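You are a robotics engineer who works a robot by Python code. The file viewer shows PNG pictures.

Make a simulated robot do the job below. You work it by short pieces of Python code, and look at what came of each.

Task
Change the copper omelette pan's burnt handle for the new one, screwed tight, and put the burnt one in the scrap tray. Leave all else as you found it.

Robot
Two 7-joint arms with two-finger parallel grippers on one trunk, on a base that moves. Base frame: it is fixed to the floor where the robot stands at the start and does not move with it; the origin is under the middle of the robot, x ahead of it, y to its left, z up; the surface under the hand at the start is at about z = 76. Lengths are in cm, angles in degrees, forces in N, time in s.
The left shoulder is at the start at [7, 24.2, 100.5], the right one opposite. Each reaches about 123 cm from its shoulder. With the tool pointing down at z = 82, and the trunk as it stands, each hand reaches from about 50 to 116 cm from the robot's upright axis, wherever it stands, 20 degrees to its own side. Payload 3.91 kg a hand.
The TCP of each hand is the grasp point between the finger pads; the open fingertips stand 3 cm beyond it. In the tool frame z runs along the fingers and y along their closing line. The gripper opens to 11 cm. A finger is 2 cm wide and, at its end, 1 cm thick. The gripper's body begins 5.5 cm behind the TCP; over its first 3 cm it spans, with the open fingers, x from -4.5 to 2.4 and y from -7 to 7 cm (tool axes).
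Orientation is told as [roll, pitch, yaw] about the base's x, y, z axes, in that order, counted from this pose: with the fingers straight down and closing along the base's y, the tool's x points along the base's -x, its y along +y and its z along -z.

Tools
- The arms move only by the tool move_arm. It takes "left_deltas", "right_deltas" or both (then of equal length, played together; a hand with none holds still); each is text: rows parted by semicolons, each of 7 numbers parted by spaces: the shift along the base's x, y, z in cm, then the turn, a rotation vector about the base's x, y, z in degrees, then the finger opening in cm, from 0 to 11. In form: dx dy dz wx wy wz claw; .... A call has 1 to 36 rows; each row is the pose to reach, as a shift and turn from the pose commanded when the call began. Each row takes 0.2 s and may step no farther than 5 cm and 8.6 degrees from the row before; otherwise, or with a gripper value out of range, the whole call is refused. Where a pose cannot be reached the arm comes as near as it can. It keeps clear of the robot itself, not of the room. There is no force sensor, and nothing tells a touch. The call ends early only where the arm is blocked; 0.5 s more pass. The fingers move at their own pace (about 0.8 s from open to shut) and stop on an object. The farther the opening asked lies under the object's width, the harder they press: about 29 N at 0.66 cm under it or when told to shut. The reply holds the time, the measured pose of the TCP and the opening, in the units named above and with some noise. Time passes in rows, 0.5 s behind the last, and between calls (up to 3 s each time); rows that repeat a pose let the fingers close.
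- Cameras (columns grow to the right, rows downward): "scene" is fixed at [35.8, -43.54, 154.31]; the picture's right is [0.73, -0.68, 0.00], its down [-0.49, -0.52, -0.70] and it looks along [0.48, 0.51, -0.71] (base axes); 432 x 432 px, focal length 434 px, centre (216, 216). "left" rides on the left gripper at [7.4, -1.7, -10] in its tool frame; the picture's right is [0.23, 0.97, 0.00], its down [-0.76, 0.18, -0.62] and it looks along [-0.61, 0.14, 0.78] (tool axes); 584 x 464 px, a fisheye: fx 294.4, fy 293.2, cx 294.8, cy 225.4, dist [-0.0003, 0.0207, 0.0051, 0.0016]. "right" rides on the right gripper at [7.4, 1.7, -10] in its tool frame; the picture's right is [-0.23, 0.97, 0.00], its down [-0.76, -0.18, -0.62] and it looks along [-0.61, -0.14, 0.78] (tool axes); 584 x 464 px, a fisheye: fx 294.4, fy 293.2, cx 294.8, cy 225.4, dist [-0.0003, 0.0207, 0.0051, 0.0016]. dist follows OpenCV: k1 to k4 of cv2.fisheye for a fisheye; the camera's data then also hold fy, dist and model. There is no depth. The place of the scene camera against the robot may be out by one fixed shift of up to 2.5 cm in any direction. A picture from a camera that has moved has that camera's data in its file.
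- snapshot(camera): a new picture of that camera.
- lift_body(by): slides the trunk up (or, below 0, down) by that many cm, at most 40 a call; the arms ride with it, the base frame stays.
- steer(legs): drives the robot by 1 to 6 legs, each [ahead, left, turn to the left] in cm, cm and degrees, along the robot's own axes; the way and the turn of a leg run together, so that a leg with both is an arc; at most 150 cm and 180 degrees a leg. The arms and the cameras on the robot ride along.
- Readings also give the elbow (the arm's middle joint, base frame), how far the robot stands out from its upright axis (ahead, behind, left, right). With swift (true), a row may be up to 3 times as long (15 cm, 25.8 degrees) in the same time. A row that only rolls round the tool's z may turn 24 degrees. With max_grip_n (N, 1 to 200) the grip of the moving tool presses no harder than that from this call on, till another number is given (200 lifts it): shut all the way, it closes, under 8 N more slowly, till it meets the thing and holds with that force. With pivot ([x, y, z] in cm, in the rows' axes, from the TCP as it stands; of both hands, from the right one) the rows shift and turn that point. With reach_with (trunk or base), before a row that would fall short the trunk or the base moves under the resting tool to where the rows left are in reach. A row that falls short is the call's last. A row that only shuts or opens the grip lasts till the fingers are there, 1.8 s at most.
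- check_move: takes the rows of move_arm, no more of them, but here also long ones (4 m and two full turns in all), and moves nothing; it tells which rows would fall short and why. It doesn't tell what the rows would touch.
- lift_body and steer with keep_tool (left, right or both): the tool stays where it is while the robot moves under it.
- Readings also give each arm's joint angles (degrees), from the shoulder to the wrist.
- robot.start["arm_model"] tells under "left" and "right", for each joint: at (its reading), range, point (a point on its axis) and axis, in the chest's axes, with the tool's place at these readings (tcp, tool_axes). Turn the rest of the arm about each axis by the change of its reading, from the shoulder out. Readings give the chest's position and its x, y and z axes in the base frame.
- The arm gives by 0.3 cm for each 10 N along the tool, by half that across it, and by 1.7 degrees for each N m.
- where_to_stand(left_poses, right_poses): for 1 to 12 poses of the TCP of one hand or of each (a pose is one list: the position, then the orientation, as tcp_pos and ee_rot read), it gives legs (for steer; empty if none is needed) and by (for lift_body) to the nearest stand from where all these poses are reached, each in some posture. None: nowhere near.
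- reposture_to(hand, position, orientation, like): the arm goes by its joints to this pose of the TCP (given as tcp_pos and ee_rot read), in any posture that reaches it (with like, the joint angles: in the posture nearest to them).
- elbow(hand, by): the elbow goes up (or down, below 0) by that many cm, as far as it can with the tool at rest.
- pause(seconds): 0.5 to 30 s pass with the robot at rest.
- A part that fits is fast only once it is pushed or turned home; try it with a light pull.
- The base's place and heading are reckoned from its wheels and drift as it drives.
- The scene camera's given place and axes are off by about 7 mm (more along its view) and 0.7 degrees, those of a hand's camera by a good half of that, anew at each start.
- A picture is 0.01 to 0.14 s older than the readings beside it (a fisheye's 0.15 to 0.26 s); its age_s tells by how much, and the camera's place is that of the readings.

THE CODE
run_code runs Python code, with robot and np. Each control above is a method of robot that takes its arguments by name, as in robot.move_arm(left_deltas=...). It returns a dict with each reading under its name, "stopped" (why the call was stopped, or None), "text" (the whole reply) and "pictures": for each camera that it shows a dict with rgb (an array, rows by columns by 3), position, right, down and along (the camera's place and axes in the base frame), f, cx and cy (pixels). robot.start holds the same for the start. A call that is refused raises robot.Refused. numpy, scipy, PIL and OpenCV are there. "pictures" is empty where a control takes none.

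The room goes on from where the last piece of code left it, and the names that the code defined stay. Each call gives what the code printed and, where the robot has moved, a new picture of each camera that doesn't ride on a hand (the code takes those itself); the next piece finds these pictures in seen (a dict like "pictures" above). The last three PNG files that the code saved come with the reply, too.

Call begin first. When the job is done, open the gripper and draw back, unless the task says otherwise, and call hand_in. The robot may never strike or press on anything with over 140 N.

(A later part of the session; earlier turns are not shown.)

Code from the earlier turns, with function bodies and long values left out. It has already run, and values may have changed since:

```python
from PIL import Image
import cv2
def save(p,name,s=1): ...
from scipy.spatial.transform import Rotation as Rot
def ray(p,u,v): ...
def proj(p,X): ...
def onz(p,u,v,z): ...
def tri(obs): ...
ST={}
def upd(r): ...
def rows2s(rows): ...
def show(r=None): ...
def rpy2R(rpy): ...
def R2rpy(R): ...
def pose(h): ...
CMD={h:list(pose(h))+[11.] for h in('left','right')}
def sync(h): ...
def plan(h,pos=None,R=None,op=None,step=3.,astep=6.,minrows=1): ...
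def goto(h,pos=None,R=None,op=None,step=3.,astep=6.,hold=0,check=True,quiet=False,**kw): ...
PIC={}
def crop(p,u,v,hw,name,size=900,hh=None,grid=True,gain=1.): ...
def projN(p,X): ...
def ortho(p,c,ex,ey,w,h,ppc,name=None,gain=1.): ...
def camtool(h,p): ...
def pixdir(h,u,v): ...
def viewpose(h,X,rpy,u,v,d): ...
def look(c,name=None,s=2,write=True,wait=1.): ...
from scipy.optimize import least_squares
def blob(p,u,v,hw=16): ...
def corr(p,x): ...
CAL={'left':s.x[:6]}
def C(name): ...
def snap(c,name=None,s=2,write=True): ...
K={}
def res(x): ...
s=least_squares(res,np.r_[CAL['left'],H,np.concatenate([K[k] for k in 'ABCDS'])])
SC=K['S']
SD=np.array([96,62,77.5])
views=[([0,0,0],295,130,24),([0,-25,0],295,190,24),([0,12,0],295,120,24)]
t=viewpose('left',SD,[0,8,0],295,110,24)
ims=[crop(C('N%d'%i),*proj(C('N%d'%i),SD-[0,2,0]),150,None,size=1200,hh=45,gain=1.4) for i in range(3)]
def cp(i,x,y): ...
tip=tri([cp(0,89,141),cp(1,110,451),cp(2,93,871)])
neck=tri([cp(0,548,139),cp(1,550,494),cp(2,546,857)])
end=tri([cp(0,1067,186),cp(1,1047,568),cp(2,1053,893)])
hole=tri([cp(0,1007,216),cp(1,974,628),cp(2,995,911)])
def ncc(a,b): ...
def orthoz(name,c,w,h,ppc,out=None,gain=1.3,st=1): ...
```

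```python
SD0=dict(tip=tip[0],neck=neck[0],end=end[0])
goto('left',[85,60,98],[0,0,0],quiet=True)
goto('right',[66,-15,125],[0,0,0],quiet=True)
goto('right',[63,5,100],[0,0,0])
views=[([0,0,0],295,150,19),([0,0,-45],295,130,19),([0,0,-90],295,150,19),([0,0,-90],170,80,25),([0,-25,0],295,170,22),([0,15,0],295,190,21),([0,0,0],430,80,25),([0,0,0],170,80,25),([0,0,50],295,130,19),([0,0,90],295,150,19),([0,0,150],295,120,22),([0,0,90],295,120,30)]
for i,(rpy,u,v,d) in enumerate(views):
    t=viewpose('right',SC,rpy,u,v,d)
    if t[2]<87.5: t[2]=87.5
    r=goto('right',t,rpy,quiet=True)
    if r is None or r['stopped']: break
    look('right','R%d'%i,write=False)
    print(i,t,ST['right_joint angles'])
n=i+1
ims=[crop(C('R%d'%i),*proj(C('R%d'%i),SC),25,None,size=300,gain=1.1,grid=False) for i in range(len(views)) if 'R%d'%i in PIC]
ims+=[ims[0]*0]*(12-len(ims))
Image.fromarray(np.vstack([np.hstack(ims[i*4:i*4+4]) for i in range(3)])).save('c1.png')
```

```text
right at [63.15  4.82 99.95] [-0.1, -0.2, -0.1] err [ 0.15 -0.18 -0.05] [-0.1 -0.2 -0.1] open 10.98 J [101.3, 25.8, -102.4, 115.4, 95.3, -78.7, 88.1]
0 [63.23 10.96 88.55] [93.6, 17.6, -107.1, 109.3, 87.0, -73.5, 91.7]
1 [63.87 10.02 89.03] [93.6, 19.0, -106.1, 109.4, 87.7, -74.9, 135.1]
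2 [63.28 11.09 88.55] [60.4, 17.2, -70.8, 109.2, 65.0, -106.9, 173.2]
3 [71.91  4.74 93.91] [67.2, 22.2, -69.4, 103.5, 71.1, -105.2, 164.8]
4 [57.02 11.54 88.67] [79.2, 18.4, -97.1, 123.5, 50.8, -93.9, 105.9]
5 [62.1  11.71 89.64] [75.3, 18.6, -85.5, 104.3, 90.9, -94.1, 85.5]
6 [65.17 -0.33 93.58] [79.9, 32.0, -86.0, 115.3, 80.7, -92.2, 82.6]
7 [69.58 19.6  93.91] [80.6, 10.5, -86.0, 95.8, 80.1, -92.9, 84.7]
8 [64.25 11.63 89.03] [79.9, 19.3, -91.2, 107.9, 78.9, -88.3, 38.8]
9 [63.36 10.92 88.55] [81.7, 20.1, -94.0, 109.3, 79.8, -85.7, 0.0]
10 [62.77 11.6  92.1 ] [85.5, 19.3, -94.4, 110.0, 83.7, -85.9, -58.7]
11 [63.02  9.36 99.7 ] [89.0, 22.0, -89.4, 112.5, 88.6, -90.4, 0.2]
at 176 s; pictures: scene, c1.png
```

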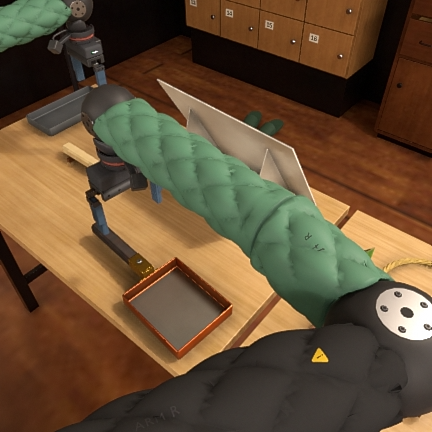

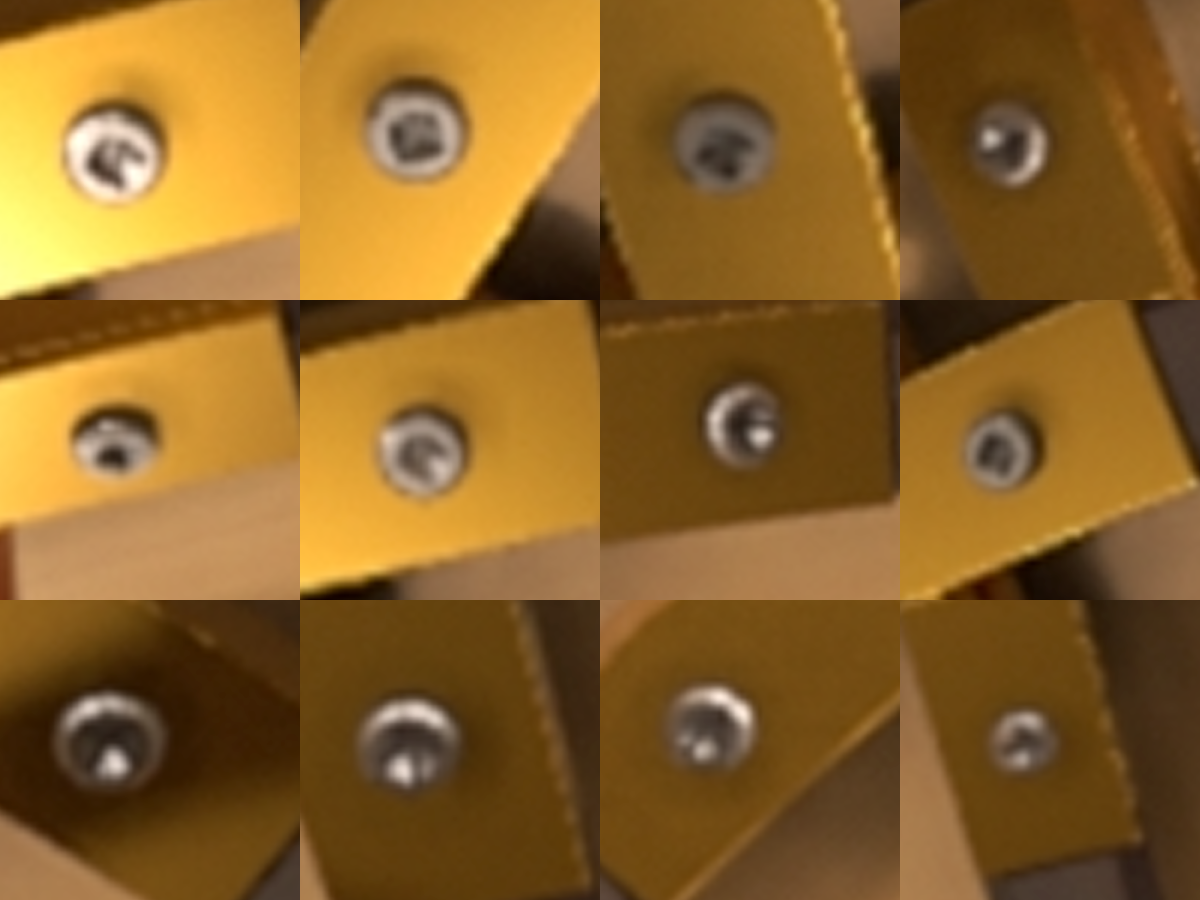

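```python
xy=[(115,152),(116,130),(125,143),(110,144),(116,141),(123,151),(143,126),(103,150),(110,142),(109,145),(111,129),(123,142)]
OBR=[(PIC['R%d'%i],proj(PIC['R%d'%i],SC)+(np.array(xy[i])-150)/6) for i in range(12)]
def res(x): return np.concatenate([proj(corr(p,x),x[6:9])-uv for p,uv in OBR]+[x[:3]/.4*.4,x[3:6]/.4*.4])
s2=least_squares(res,np.r_[np.zeros(6),SC]);print(s2.x,s2.fun.reshape(-1,2).T)
print(np.sqrt(np.diag(np.linalg.inv(s2.jac.T@s2.jac)))*np.std(s2.fun),SC)
CAL['right']=s2.x[:6];SCR=s2.x[6:9]
def orth2(name,c,w,ppc,gain=1.): return ortho(C(name),c,[0,-1,0],[-1,0,0],w,w,ppc,None,gain)
ims=[orth2('R%d'%i,SCR+[0,0,.05],1.6,160) for i in (0,1,2,5,7,9)]+[orth2('M%d'%i,SC+[0,0,.05],1.6,160) for i in (0,1,2,4,5,6)]
Image.fromarray(np.vstack([np.hstack(ims[i*4:i*4+4]) for i in range(3)])).save('c1.png')
```

```text
[ 0.4  -0.17  0.67 -0.13 -0.23  0.51 63.39 11.   81.15] [[ 0.03  0.46 -0.78 -0.34  0.85 -0.02 -0.46  0.38 -0.2  -0.22  0.39 -0.11  0.4   0.67 -0.23]
 [-0.96  1.62 -0.82 -0.28  0.45  0.77 -0.1  -0.32 -0.08 -0.56  0.58 -0.37 -0.17 -0.13  0.51]]
[0.07 0.1  0.1  0.24 0.18 0.12 0.01 0.01 0.1 ] [63.32 11.   81.29]
at 176 s; pictures: c1.png
```

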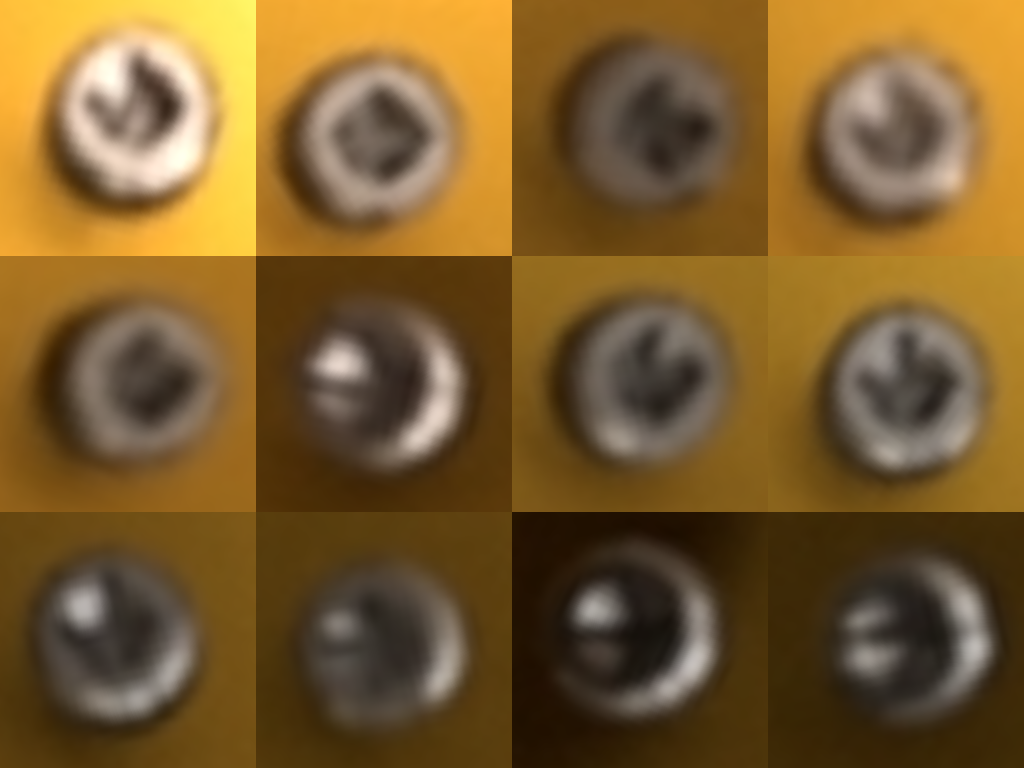

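```python
goto('right',[60,-3,112],[0,0,90],quiet=True)
ax=(SD0['end']-SD0['tip']);ax/=np.linalg.norm(ax)
G=SD0['neck']+2.1*ax
tx=-ax;tz=np.array([0,0,-1.]);tz-=tz@tx*tx;tz/=np.linalg.norm(tz);Rg=np.array([tx,np.cross(tz,tx),tz]).T
print(G,R2rpy(Rg))
Tg=G-2.1*tz
goto('left',Tg+[-3,0,14],Rg,op=7,quiet=True)
goto('left',Tg+[0,0,5],Rg,op=7)
p=look('left','g1',write=False);print(ST['left_tcp_pos'],Tg)
im=p['rgb'].copy();im=cv2.resize(im,None,fx=2,fy=2,interpolation=cv2.INTER_CUBIC)
for X in (SD0['tip'],SD0['neck'],SD0['end'],G,hole[0]):
    u,v=proj(C('g1'),X);cv2.circle(im,(int(u*2+.5),int(v*2+.5)),3,(255,0,0),-1)
Image.fromarray(im).save('c1.png')
```

```text
[95.08 60.86 77.15] [ 0.   -3.15 99.54]
left at [95.26 60.61 84.23] [0.2, -3.3, 99.4] err [ 0.16 -0.13 -0.01] [ 0.12  0.22 -0.13] open 6.98 J [64.6, 45.2, -56.8, 55.8, 64.1, -92.0, 104.4]
[95.29, 60.61, 84.26] [95.1  60.74 79.24]
at 184 s; pictures: scene, c1.png
```

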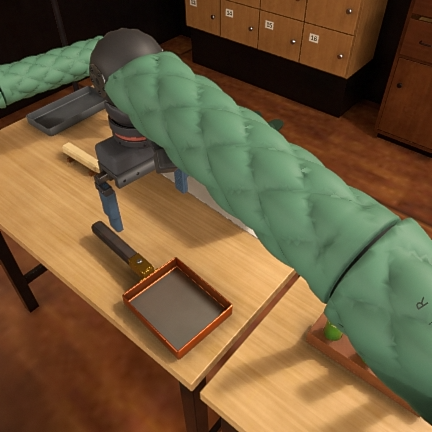

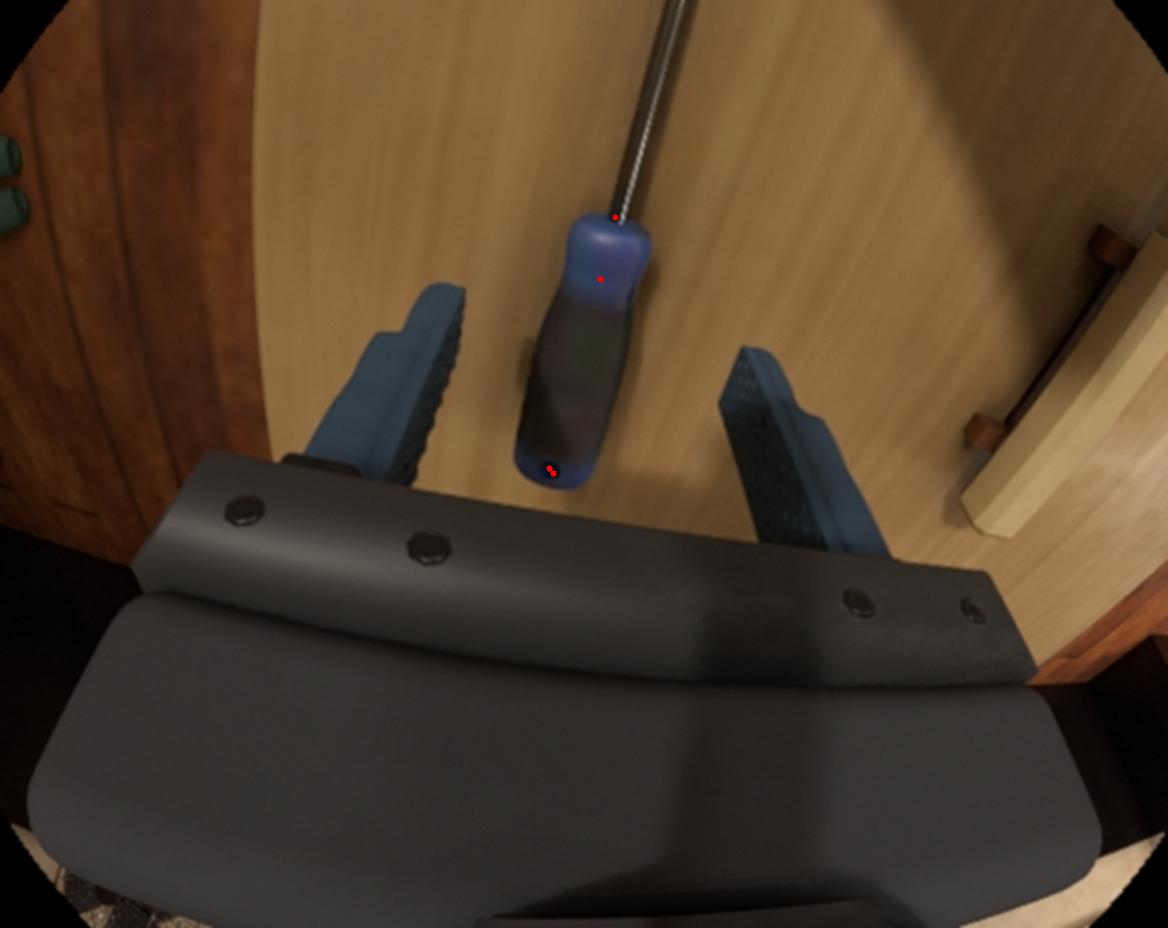

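```python
def fine(h,pos=None,R=None,op=None,n=1,**kw):
    pos,R,op,_,_,_=plan(h,pos,R,op)
    goto(h,pos,R,op,quiet=True,**kw)
    for i in range(n):
        upd(robot.pause(seconds=.7));sync(h)
        goto(h,pos,R,op,quiet=True)
    upd(robot.pause(seconds=.7))
    p,Rm=pose(h)
    print(h,'at',p,ST[h+'_ee_rot'],'err',p-pos,Rot.from_matrix(Rm@R.T).as_rotvec(degrees=True),'open',ST[h+'_opening'],'J',ST[h+'_joint angles'])
def grip(h,op,**kw):
    r=upd(robot.move_arm(**{h+'_deltas':rows2s([[0,0,0,0,0,0,op]]*3)},**kw));CMD[h][2]=op
    upd(robot.pause(seconds=.5))
    print(h,'grip',ST[h+'_opening'],ST[h+'_tcp_pos'],ST[h+'_ee_rot'],r['stopped'])
fine('left',Tg+[0,0,2],Rg,op=5.5)
goto('left',Tg,Rg,step=.7)
grip('left',0)
TgM=pose('left')
p=snap('left','g2',write=False)
goto('left',Tg+[0,0,6],step=1.5)
p=look('left','g3',write=False)
Image.fromarray(np.hstack([PIC['g2']['rgb'],PIC['g3']['rgb']])).save('c1.png')
```

```text
left at [95.08 60.61 81.08] [0.1, -2.8, 99.4] err [-0.02 -0.13 -0.16] [-0.36  0.04 -0.14] open 5.47 J [62.9, 44.4, -56.4, 54.3, 63.7, -89.7, 103.7]
left at [95.17 60.68 79.18] [0.1, -2.8, 99.4] err [ 0.07 -0.06 -0.06] [-0.36  0.04 -0.14] open 5.47 J [62.4, 43.8, -57.6, 52.8, 64.2, -87.8, 103.4]
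left grip 2.64 [95.14, 60.69, 79.23] [-0.3, -3.0, 99.4] None
left at [95.03 60.61 85.05] [-0.3, -3.0, 99.4] err [-0.07 -0.13 -0.19] [-0.09 -0.32 -0.16] open 2.64 J [64.4, 45.6, -56.1, 56.9, 64.0, -92.3, 104.8]
at 192 s; pictures: scene, c1.png
```

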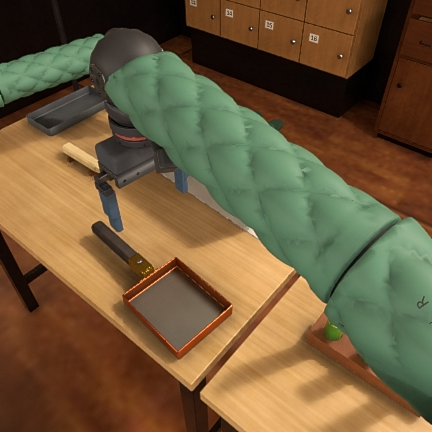

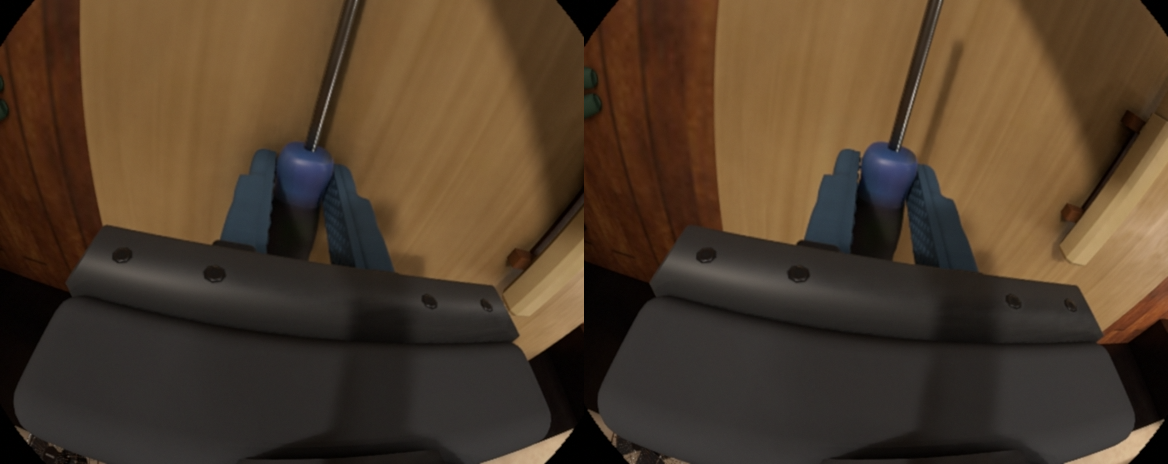

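```python
def Rhor(a):
    x=np.array([0,0,-1.]);z=np.array([np.cos(np.radians(a)),np.sin(np.radians(a)),0]);return np.array([x,np.cross(z,x),z]).T
goto('left',[88,60,100],step=3)
goto('left',[74,50,102],[0,0,0])
def chk(h,pos,R):
    _,R,op,d,w,n=plan(h,pos,R)
    rows=[list(d*i/n)+list(w*i/n)+[op] for i in range(1,n+1)]
    if n>36: rows=[list(d*i/30)+list(w*i/30)+[op] for i in range(1,31)]
    print(pos,robot.check_move(**{h+'_deltas':rows2s(rows)})['text'])
for a in (-20,-45,-70): chk('left',[70,28,100],Rhor(a))
```

```text
left at [87.92 59.73 99.96] [-0.4, -3.0, 99.4] err [-0.08 -0.27 -0.04] [-0.08 -0.42 -0.16] open 0.0 J [67.0, 55.0, -52.9, 75.4, 69.2, -103.9, 112.7]
left at [ 74.03  49.71 102.02] [0.2, 0.3, -0.2] err [ 0.03 -0.29  0.02] [ 0.2  0.3 -0.2] open 0.0 J [64.1, 66.4, -55.2, 102.9, 81.9, -102.5, 32.3]
[70, 28, 100] every row is in reach
[70, 28, 100] every row is in reach
[70, 28, 100] every row is in reach
at 197 s; pictures: scene
```

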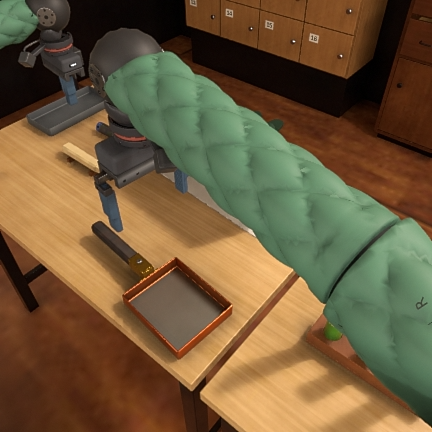

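```python
goto('right',[55,-15,112],[0,0,90],quiet=True)
goto('left',[85,58,98],[0,0,0],op=11)
p=look('left','d1')
p=snap('scene','sc',2.5)
```

```text
left at [85.11 57.75 98.06] [-0.2, 0.1, -0.2] err [ 0.11 -0.25  0.06] [-0.2  0.1 -0.2] open 10.94 J [66.8, 58.8, -56.9, 80.9, 76.2, -100.1, 17.3]
at 201 s; pictures: scene, d1.png, sc.png
```

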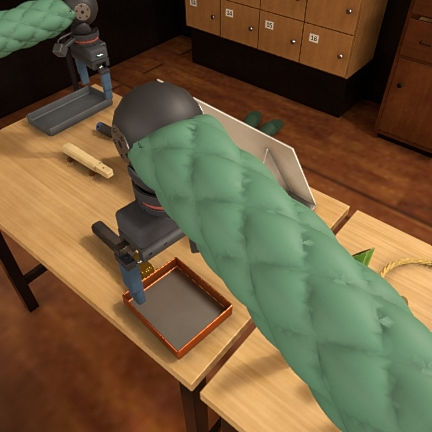

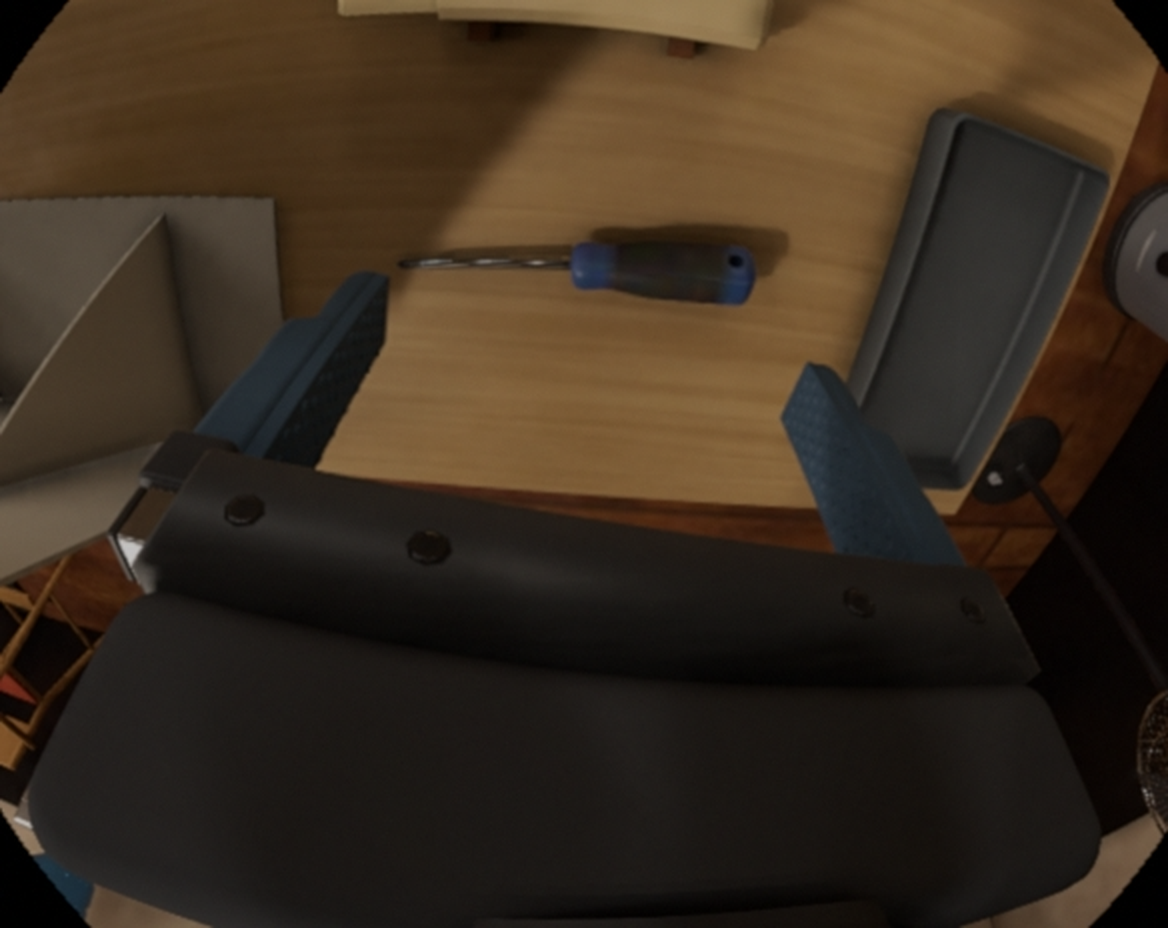

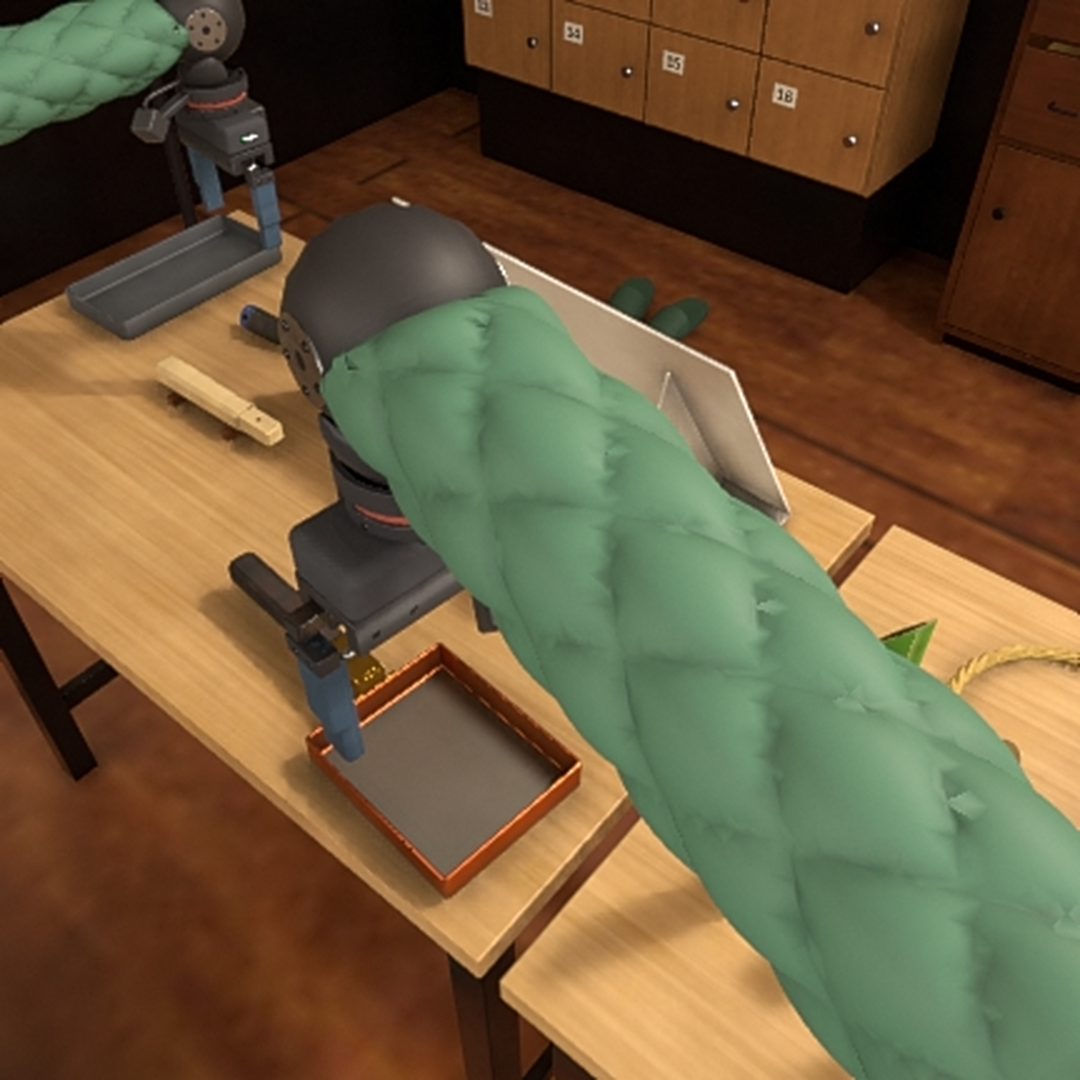

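```python
Image.fromarray(np.hstack([crop(PIC[n],300,190,80,None,size=600,gain=1.6) for n in('g2','g3')])).save('c1.png')
SD=np.array([89,59,77.3])
for i,(rpy,u,v,d) in enumerate([([0,0,0],295,110,24),([0,-25,0],320,170,24),([0,10,0],295,80,24)]):
    t=viewpose('left',SD,rpy,u,v,d)
    if t[2]<86: t[2]=86
    r=goto('left',t,rpy,quiet=True)
    look('left','N%d'%i,write=False)
ims=[crop(C('N%d'%i),*proj(C('N%d'%i),SD-[0,2,0]),150,None,size=1200,hh=45,gain=1.4) for i in range(3)]
Image.fromarray(np.vstack(ims)).save('c2.png')
```

```text
at 209 s; pictures: scene, c1.png, c2.png
```

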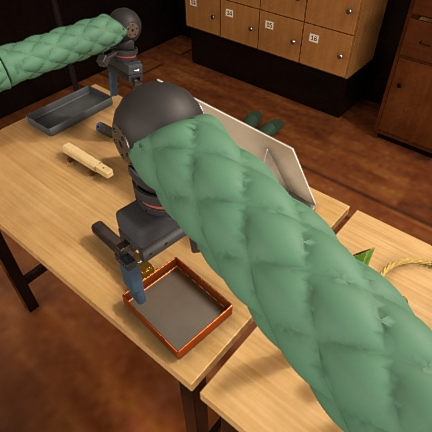

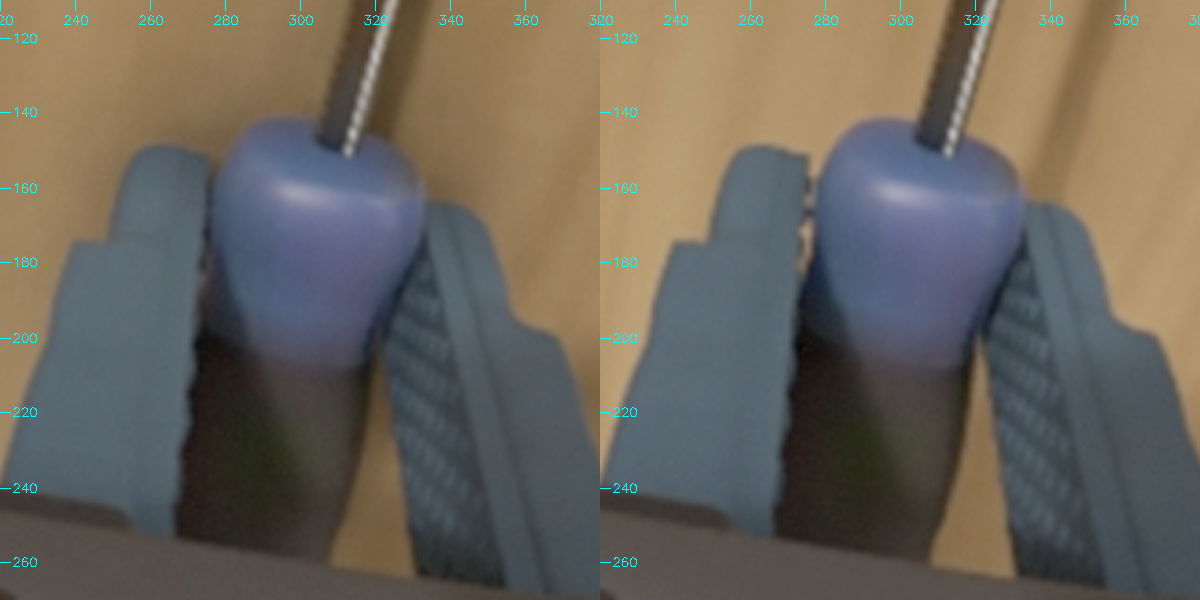

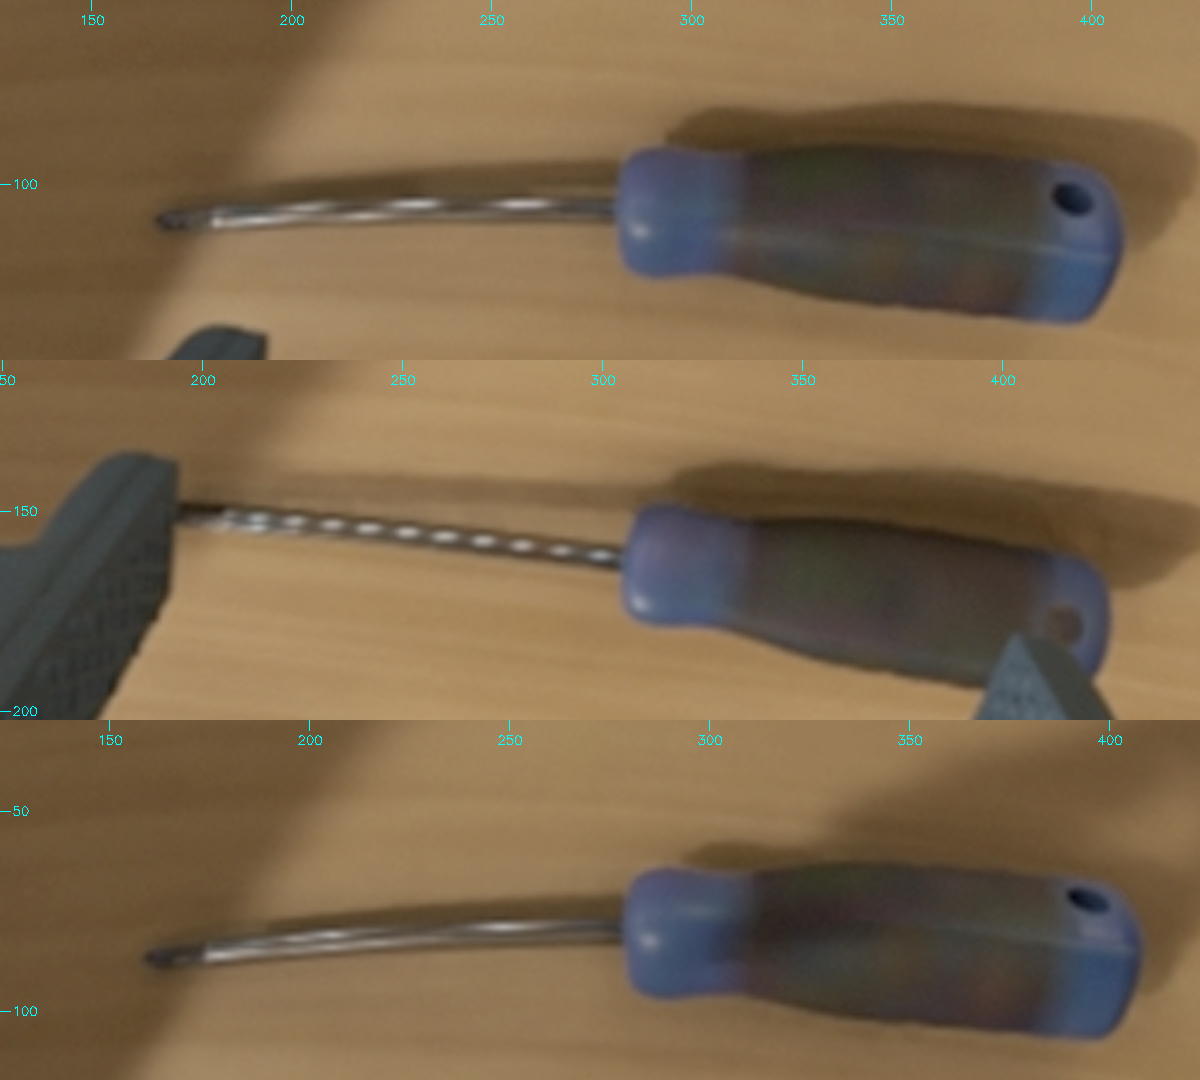

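```python
def toolcam(name):
    p=C(name);t,R=p['tcp'];q=dict(p)
    q['position']=R.T@(p['position']-t)
    for k in('right','down','along'): q[k]=R.T@p[k]
    return q
def onplane(p,u,v,ax,val):
    o,d=ray(p,u,v);return o+d*(val-o[ax])/d[ax]
q=toolcam('N0')
print('cam',q['position'])
for uv,y in [((193.5,138),-5.5),((192.5,172),-5.5),((404,182),5.5),((391,208),5.5),((417,277),5.5),((157,235),-5.5)]: print(uv,onplane(q,*uv,1,y))
q=toolcam('g3')
print('neck y=0',onplane(q,310.5,148,1,0),onplane(q,354,2,1,0))
for z in (1.5,2,2.5,3): print(z,onplane(q,310.5,148,2,z),onplane(q,354,2,2,z))
tip=tri([cp(0,155,221),cp(2,142,959)]);print('tip',tip)
neck=tri([cp(0,618,207),cp(1,622,559),cp(2,623,928)]);print('neck',neck)
end=tri([cp(0,1124,248),cp(1,1110,632),cp(2,1141,960)]);print('end',end)
hole=tri([cp(0,1072,199),cp(1,1062,626),cp(2,1089,901)]);print('hole',hole)
Image.fromarray(np.hstack([crop(PIC['N0'],175,180,70,None,size=600,gain=1.8),crop(PIC['N0'],430,230,70,None,size=600,gain=1.8)])).save('c1.png')
```

```text
cam [  7.11  -2.03 -10.38]
(193.5, 138) [ 1.44 -5.5   2.12]
(192.5, 172) [-0.49 -5.5   2.26]
(404, 182) [1.02 5.5  2.88]
(391, 208) [-0.81  5.5   2.93]
(417, 277) [-0.98  5.5  -2.2 ]
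(157, 235) [-0.41 -5.5  -2.72]
neck y=0 [2.16 0.   1.59] [8.4  0.   1.05]
1.5 [ 2.19 -0.01  1.5 ] [8.45 0.07 1.5 ]
2 [1.99 0.07 2.  ] [8.52 0.16 2.  ]
2.5 [1.78 0.14 2.5 ] [8.58 0.24 2.5 ]
3 [1.58 0.22 3.  ] [8.65 0.32 3.  ]
tip (array([91.47, 47.68, 76.82]), [0.07, 0.07])
neck (array([89.47, 57.53, 77.29]), [0.06, 0.04, 0.02])
end (array([87.39, 67.69, 77.87]), [0.08, 0.08, 0.05])
hole (array([86.66, 65.92, 78.71]), [0.06, 0.05, 0.01])
at 209 s; pictures: c1.png
```

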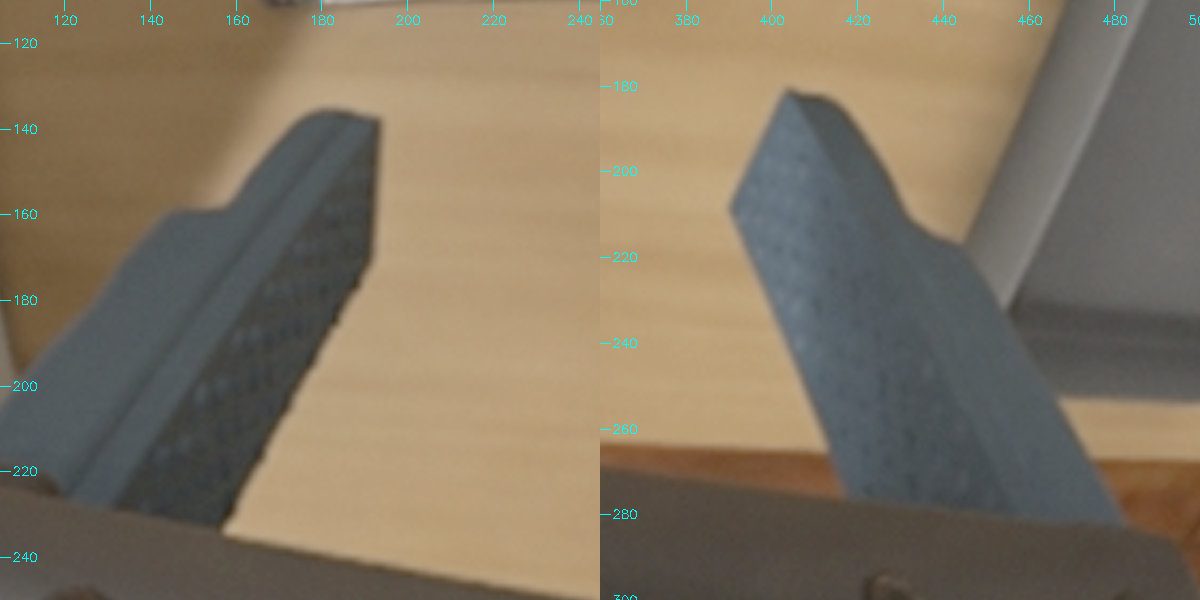

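```python
ax=(end[0]-tip[0]);ax/=np.linalg.norm(ax)
G=neck[0]+5.3*ax
tx=-ax.copy();tx[2]=-.02;tx/=np.linalg.norm(tx);tz=np.array([0,0,-1.]);tz-=tz@tx*tx;tz/=np.linalg.norm(tz);Rg=np.array([tx,np.cross(tz,tx),tz]).T
Tg=G-1.5*tz;Tg[2]=79.0
print(G,Tg,R2rpy(Rg))
goto('left',Tg+[0,0,12],Rg,op=6,quiet=True)
fine('left',Tg+[0,0,2],Rg,op=6)
goto('left',Tg+[0,0,.3],Rg,step=.7)
goto('left',Tg,Rg,step=.7)
look('left','g1',write=False);print(ST['left_tcp_pos'])
grip('left',0)
TgM=pose('left')
snap('left','g2',write=False)
goto('left',Tg+[0,0,1.5],step=.5)
for i in range(3):
    upd(robot.pause(seconds=2));print(ST['left_opening'])
snap('left','g3',write=False)
Image.fromarray(np.hstack([crop(PIC[n],300,160,100,None,size=450,hh=150,gain=1.6) for n in('g1','g2','g3')])).save('c1.png')
```

```text
[88.41 62.71 77.56] [88.42 62.68 79.  ] [  0.    -1.15 101.52]
left at [88.51 62.57 81.02] [0.1, -1.3, 101.4] err [ 0.09 -0.11  0.02] [ 0.13  0.13 -0.12] open 5.98 J [56.2, 52.2, -52.8, 66.4, 66.8, -90.3, 109.0]
left at [88.61 62.72 79.08] [0.1, -1.3, 101.4] err [ 0.19  0.04 -0.22] [ 0.13  0.13 -0.12] open 5.98 J [55.5, 51.5, -52.8, 65.0, 66.3, -89.0, 108.3]
left at [88.61 62.8  79.06] [0.0, -1.3, 101.4] err [0.19 0.12 0.06] [ 0.15  0.03 -0.12] open 5.98 J [55.3, 51.5, -52.8, 65.1, 66.3, -88.9, 108.4]
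[88.6, 62.8, 79.06]
left grip 3.29 [88.64, 62.71, 79.06] [0.1, -1.2, 101.4] None
left at [88.48 62.62 80.43] [0.2, -1.2, 101.4] err [ 0.06 -0.06 -0.07] [ 0.01  0.21 -0.12] open 3.29 J [56.3, 52.2, -53.6, 66.0, 67.2, -89.4, 108.8]
3.29
3.29
3.29
at 227 s; pictures: scene, c1.png
```

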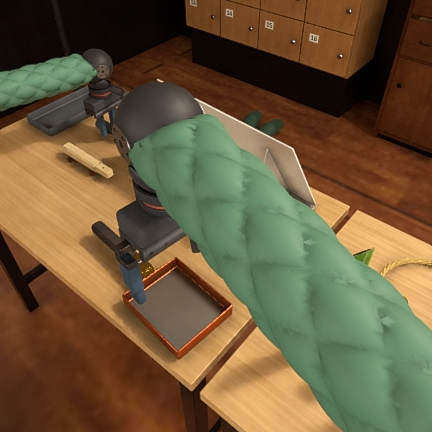

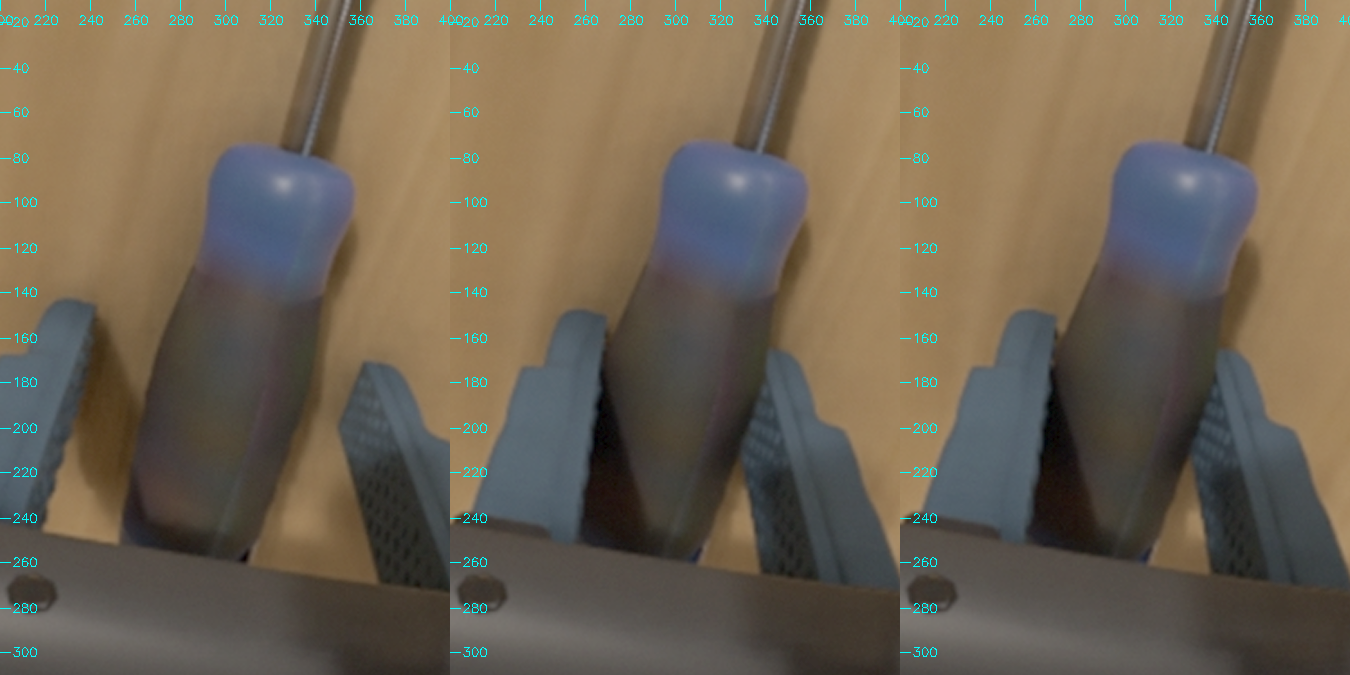

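```python
b=Tg+[0,0,1.5]
for d in ([-3,0,0],[2,0,0],[0,-2,1.5],[0,0,0],[-3,0,1],[0,0,0]):
    goto('left',b+d,step=3,quiet=True);print(ST['left_opening'],end=' ')
upd(robot.pause(seconds=8));print(ST['left_opening'])
snap('left','g4',write=False)
Image.fromarray(np.hstack([crop(PIC[n],300,160,100,None,size=450,hh=150,gain=1.6) for n in('g3','g4')])).save('c1.png')
```

```text
3.29 3.29 3.29 3.29 3.29 3.29 3.29
at 241 s; pictures: scene, c1.png
```

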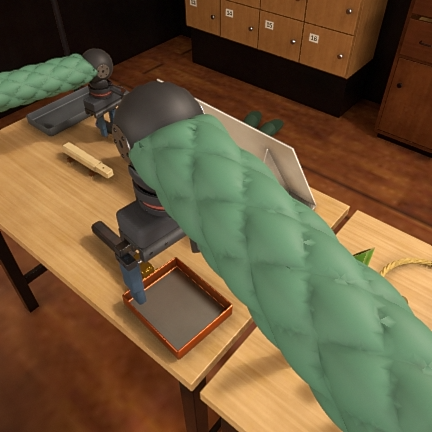

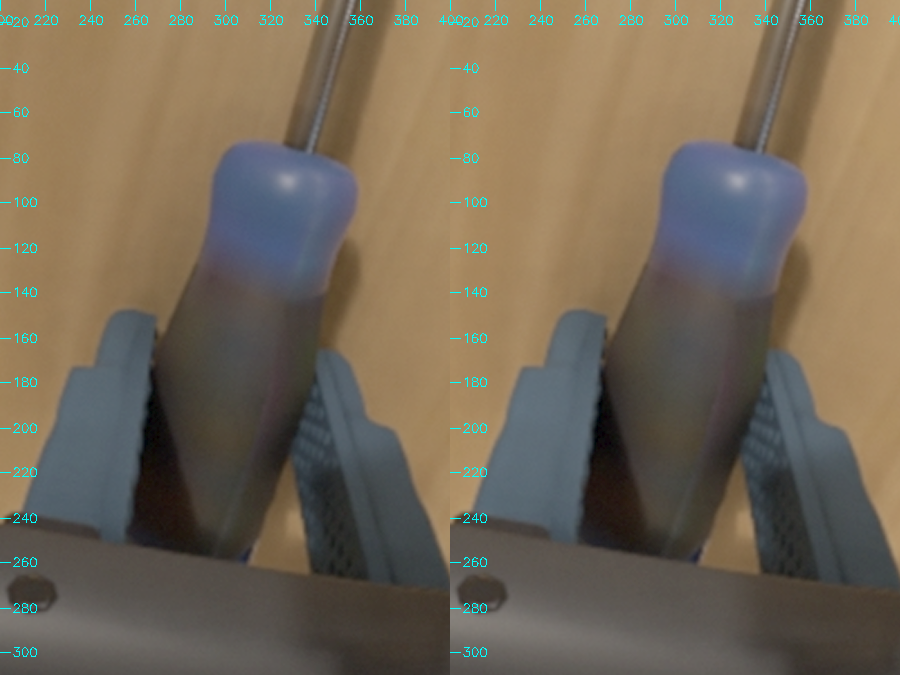

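```python
def carry(h,pos,R=None,step=1.2,astep=3,**kw):
    o=ST[h+'_opening'];r=goto(h,pos,R,step=step,astep=astep,**kw)
    assert r is not None and not r['stopped'],'move failed'
    assert abs(ST[h+'_opening']-o)<.25,('opening changed',o,ST[h+'_opening'])
carry('left',Tg+[0,0,7])
carry('left',[78,48,86.5],[0,0,50])
carry('left',[76,36,87],[0,0,-30])
carry('left',[75,32,91],Rot.from_euler('z',-45,degrees=True).as_matrix()@rpy2R([0,-40,0]))
carry('left',[73,29,97],Rhor(-50))
look('left','g5')
```

```text
left at [88.5  62.78 85.99] [0.2, -1.1, 101.4] err [ 0.08  0.1  -0.01] [-0.09  0.19 -0.12] open 3.29 J [58.8, 53.5, -52.5, 68.3, 67.9, -93.6, 109.5]
left at [78.15 48.15 86.31] [0.1, 0.0, 50.0] err [ 0.15  0.15 -0.19] [0.06 0.08 0.  ] open 3.29 J [53.5, 60.0, -55.2, 95.6, 72.6, -93.5, 79.6]
left at [76.3  35.96 87.05] [0.0, 0.0, -29.8] err [ 0.3  -0.04  0.05] [0.  0.  0.2] open 3.29 J [58.6, 55.8, -62.8, 103.2, 73.1, -93.8, 12.8]
left at [75.22 31.91 91.  ] [0.0, -40.5, -44.7] err [ 0.22 -0.09  0.  ] [-0.35 -0.35  0.3 ] open 3.29 J [45.9, 65.2, -52.5, 114.8, 73.9, -53.1, -1.9]
left at [73.12 29.17 96.97] [-141.2, -89.8, 91.4] err [ 0.12  0.17 -0.03] [-0.2 -0.   0.2] open 3.29 J [14.2, 58.0, -22.8, 116.9, 121.2, -16.9, -60.7]
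at 261 s; pictures: scene, g5.png
```

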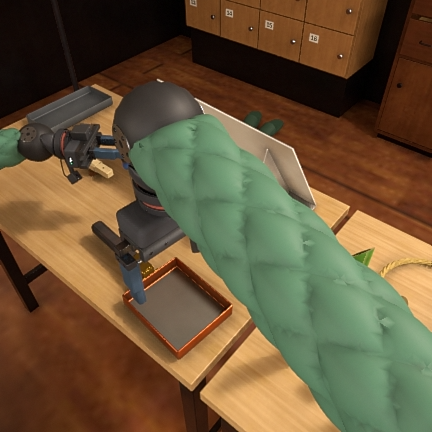

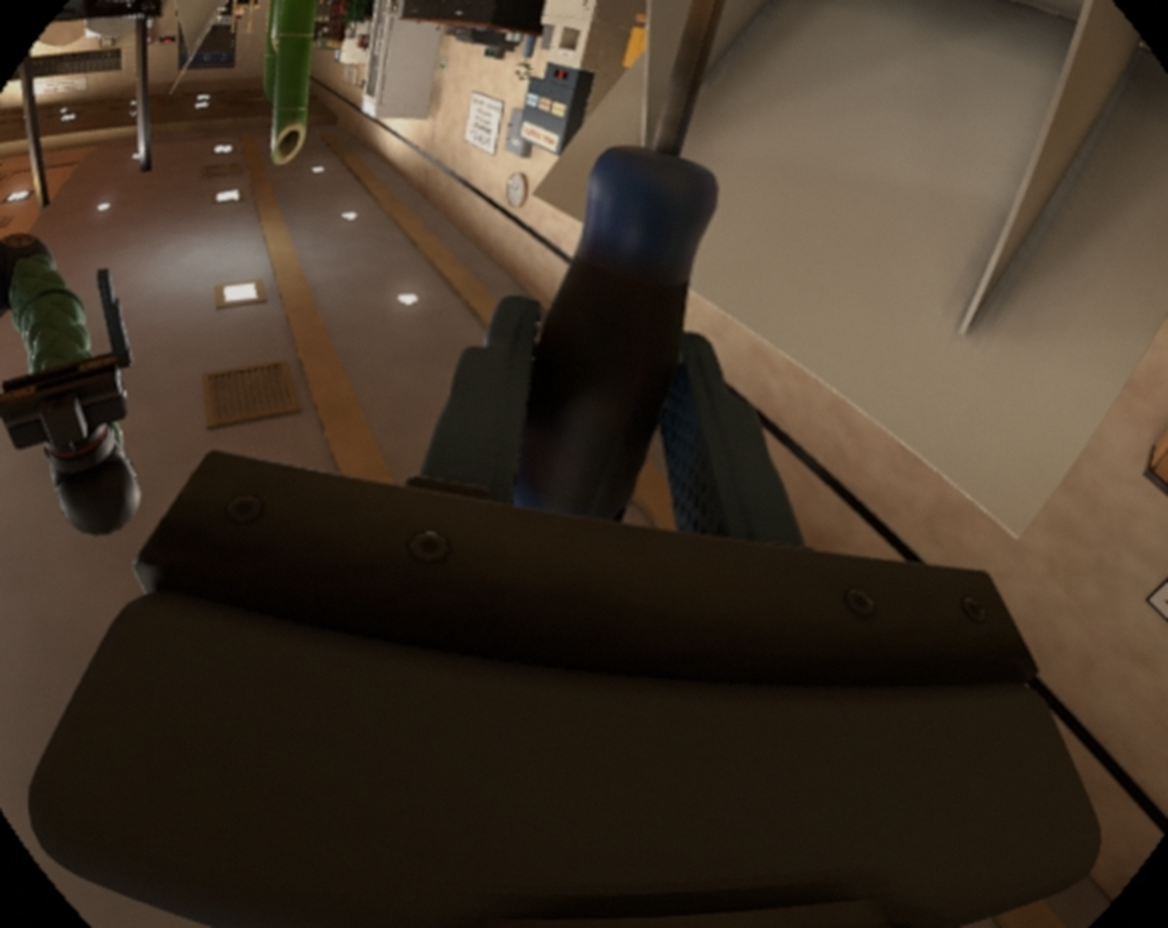

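```python
show()
tl,Rl=pose('left');Gm=tl+1.5*Rl[:,2];print(Gm)
def Ryp(yaw,pitch): return R2rpy(Rot.from_euler('z',yaw,degrees=True).as_matrix()@rpy2R([0,pitch,0]))
vs=[(Ryp(90,-30),Gm-[0,0,3],295,130,28),(Ryp(35,-30),Gm-[0,0,3],295,130,28),(Ryp(35,0),Gm+[0,0,5],295,150,20),(Ryp(90,10),Gm+[0,0,5],295,90,19)]
for i,(rpy,X,u,v,d) in enumerate(vs):
    t=viewpose('right',X,rpy,u,v,d);print(t)
    if i==2: goto('right',CMD['right'][0]+[0,0,10],quiet=True)
    r=goto('right',t,rpy,op=9)
    if r is None or r['stopped']: break
    look('right','V%d'%i,write=False)
Image.fromarray(np.hstack([crop(PIC['V%d'%i],295,130,60,None,size=480,hh=130,gain=1.6) for i in(0,1)])).save('c1.png')
Image.fromarray(np.hstack([crop(PIC['V%d'%i],295,110,70,None,size=600,hh=100,gain=1.6) for i in(2,3)])).save('c2.png')
```

```text
left [73.06, 29.05, 97.02] [-147.5, -89.8, 97.5] open 3.29 J [14.2, 58.0, -22.9, 117.0, 121.1, -16.8, -60.6] elb [17.81, 69.54, 92.05]
right [55.44, -14.99, 112.11] [0.0, 0.0, 90.2] open 10.98 J [96.6, 50.5, -81.9, 131.6, 101.5, -96.9, -8.2] elb [43.79, -63.61, 125.02]
t 260.9 stopped None chest [0.88, 0.16, 119.86] base [0.04, 0.25, -0.1]
[74.02 27.9  97.02]
[ 73.65  18.14 107.1 ]
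right at [ 73.98  17.88 107.09] [0.3, -30.2, 90.0] err [ 0.33 -0.26 -0.01] [0.2  0.26 0.15] open 8.99 J [83.7, 19.9, -78.0, 98.8, 91.8, -70.7, -12.9]
[ 65.81  22.6  107.1 ]
right at [ 65.78  22.53 107.13] [0.3, -30.2, 34.9] err [-0.03 -0.07  0.03] [ 0.33 -0.02  0.05] open 8.99 J [88.8, 13.5, -84.5, 111.7, 63.5, -81.3, 64.1]
[ 73.6   27.67 110.2 ]
right at [ 73.61  27.7  110.37] [0.2, 0.2, 35.3] err [0.01 0.03 0.17] [0.05 0.28 0.3 ] open 8.99 J [91.8, 0.7, -81.7, 81.6, 90.3, -98.0, 45.8]
[ 74.89  32.82 109.75]
right at [ 74.96  32.66 109.69] [-0.2, 10.0, 89.8] err [ 0.07 -0.16 -0.06] [-0.   -0.2  -0.17] open 8.99 J [96.4, -8.4, -88.7, 69.1, 93.2, -101.9, -12.4]
at 275 s; pictures: scene, c1.png, c2.png
```

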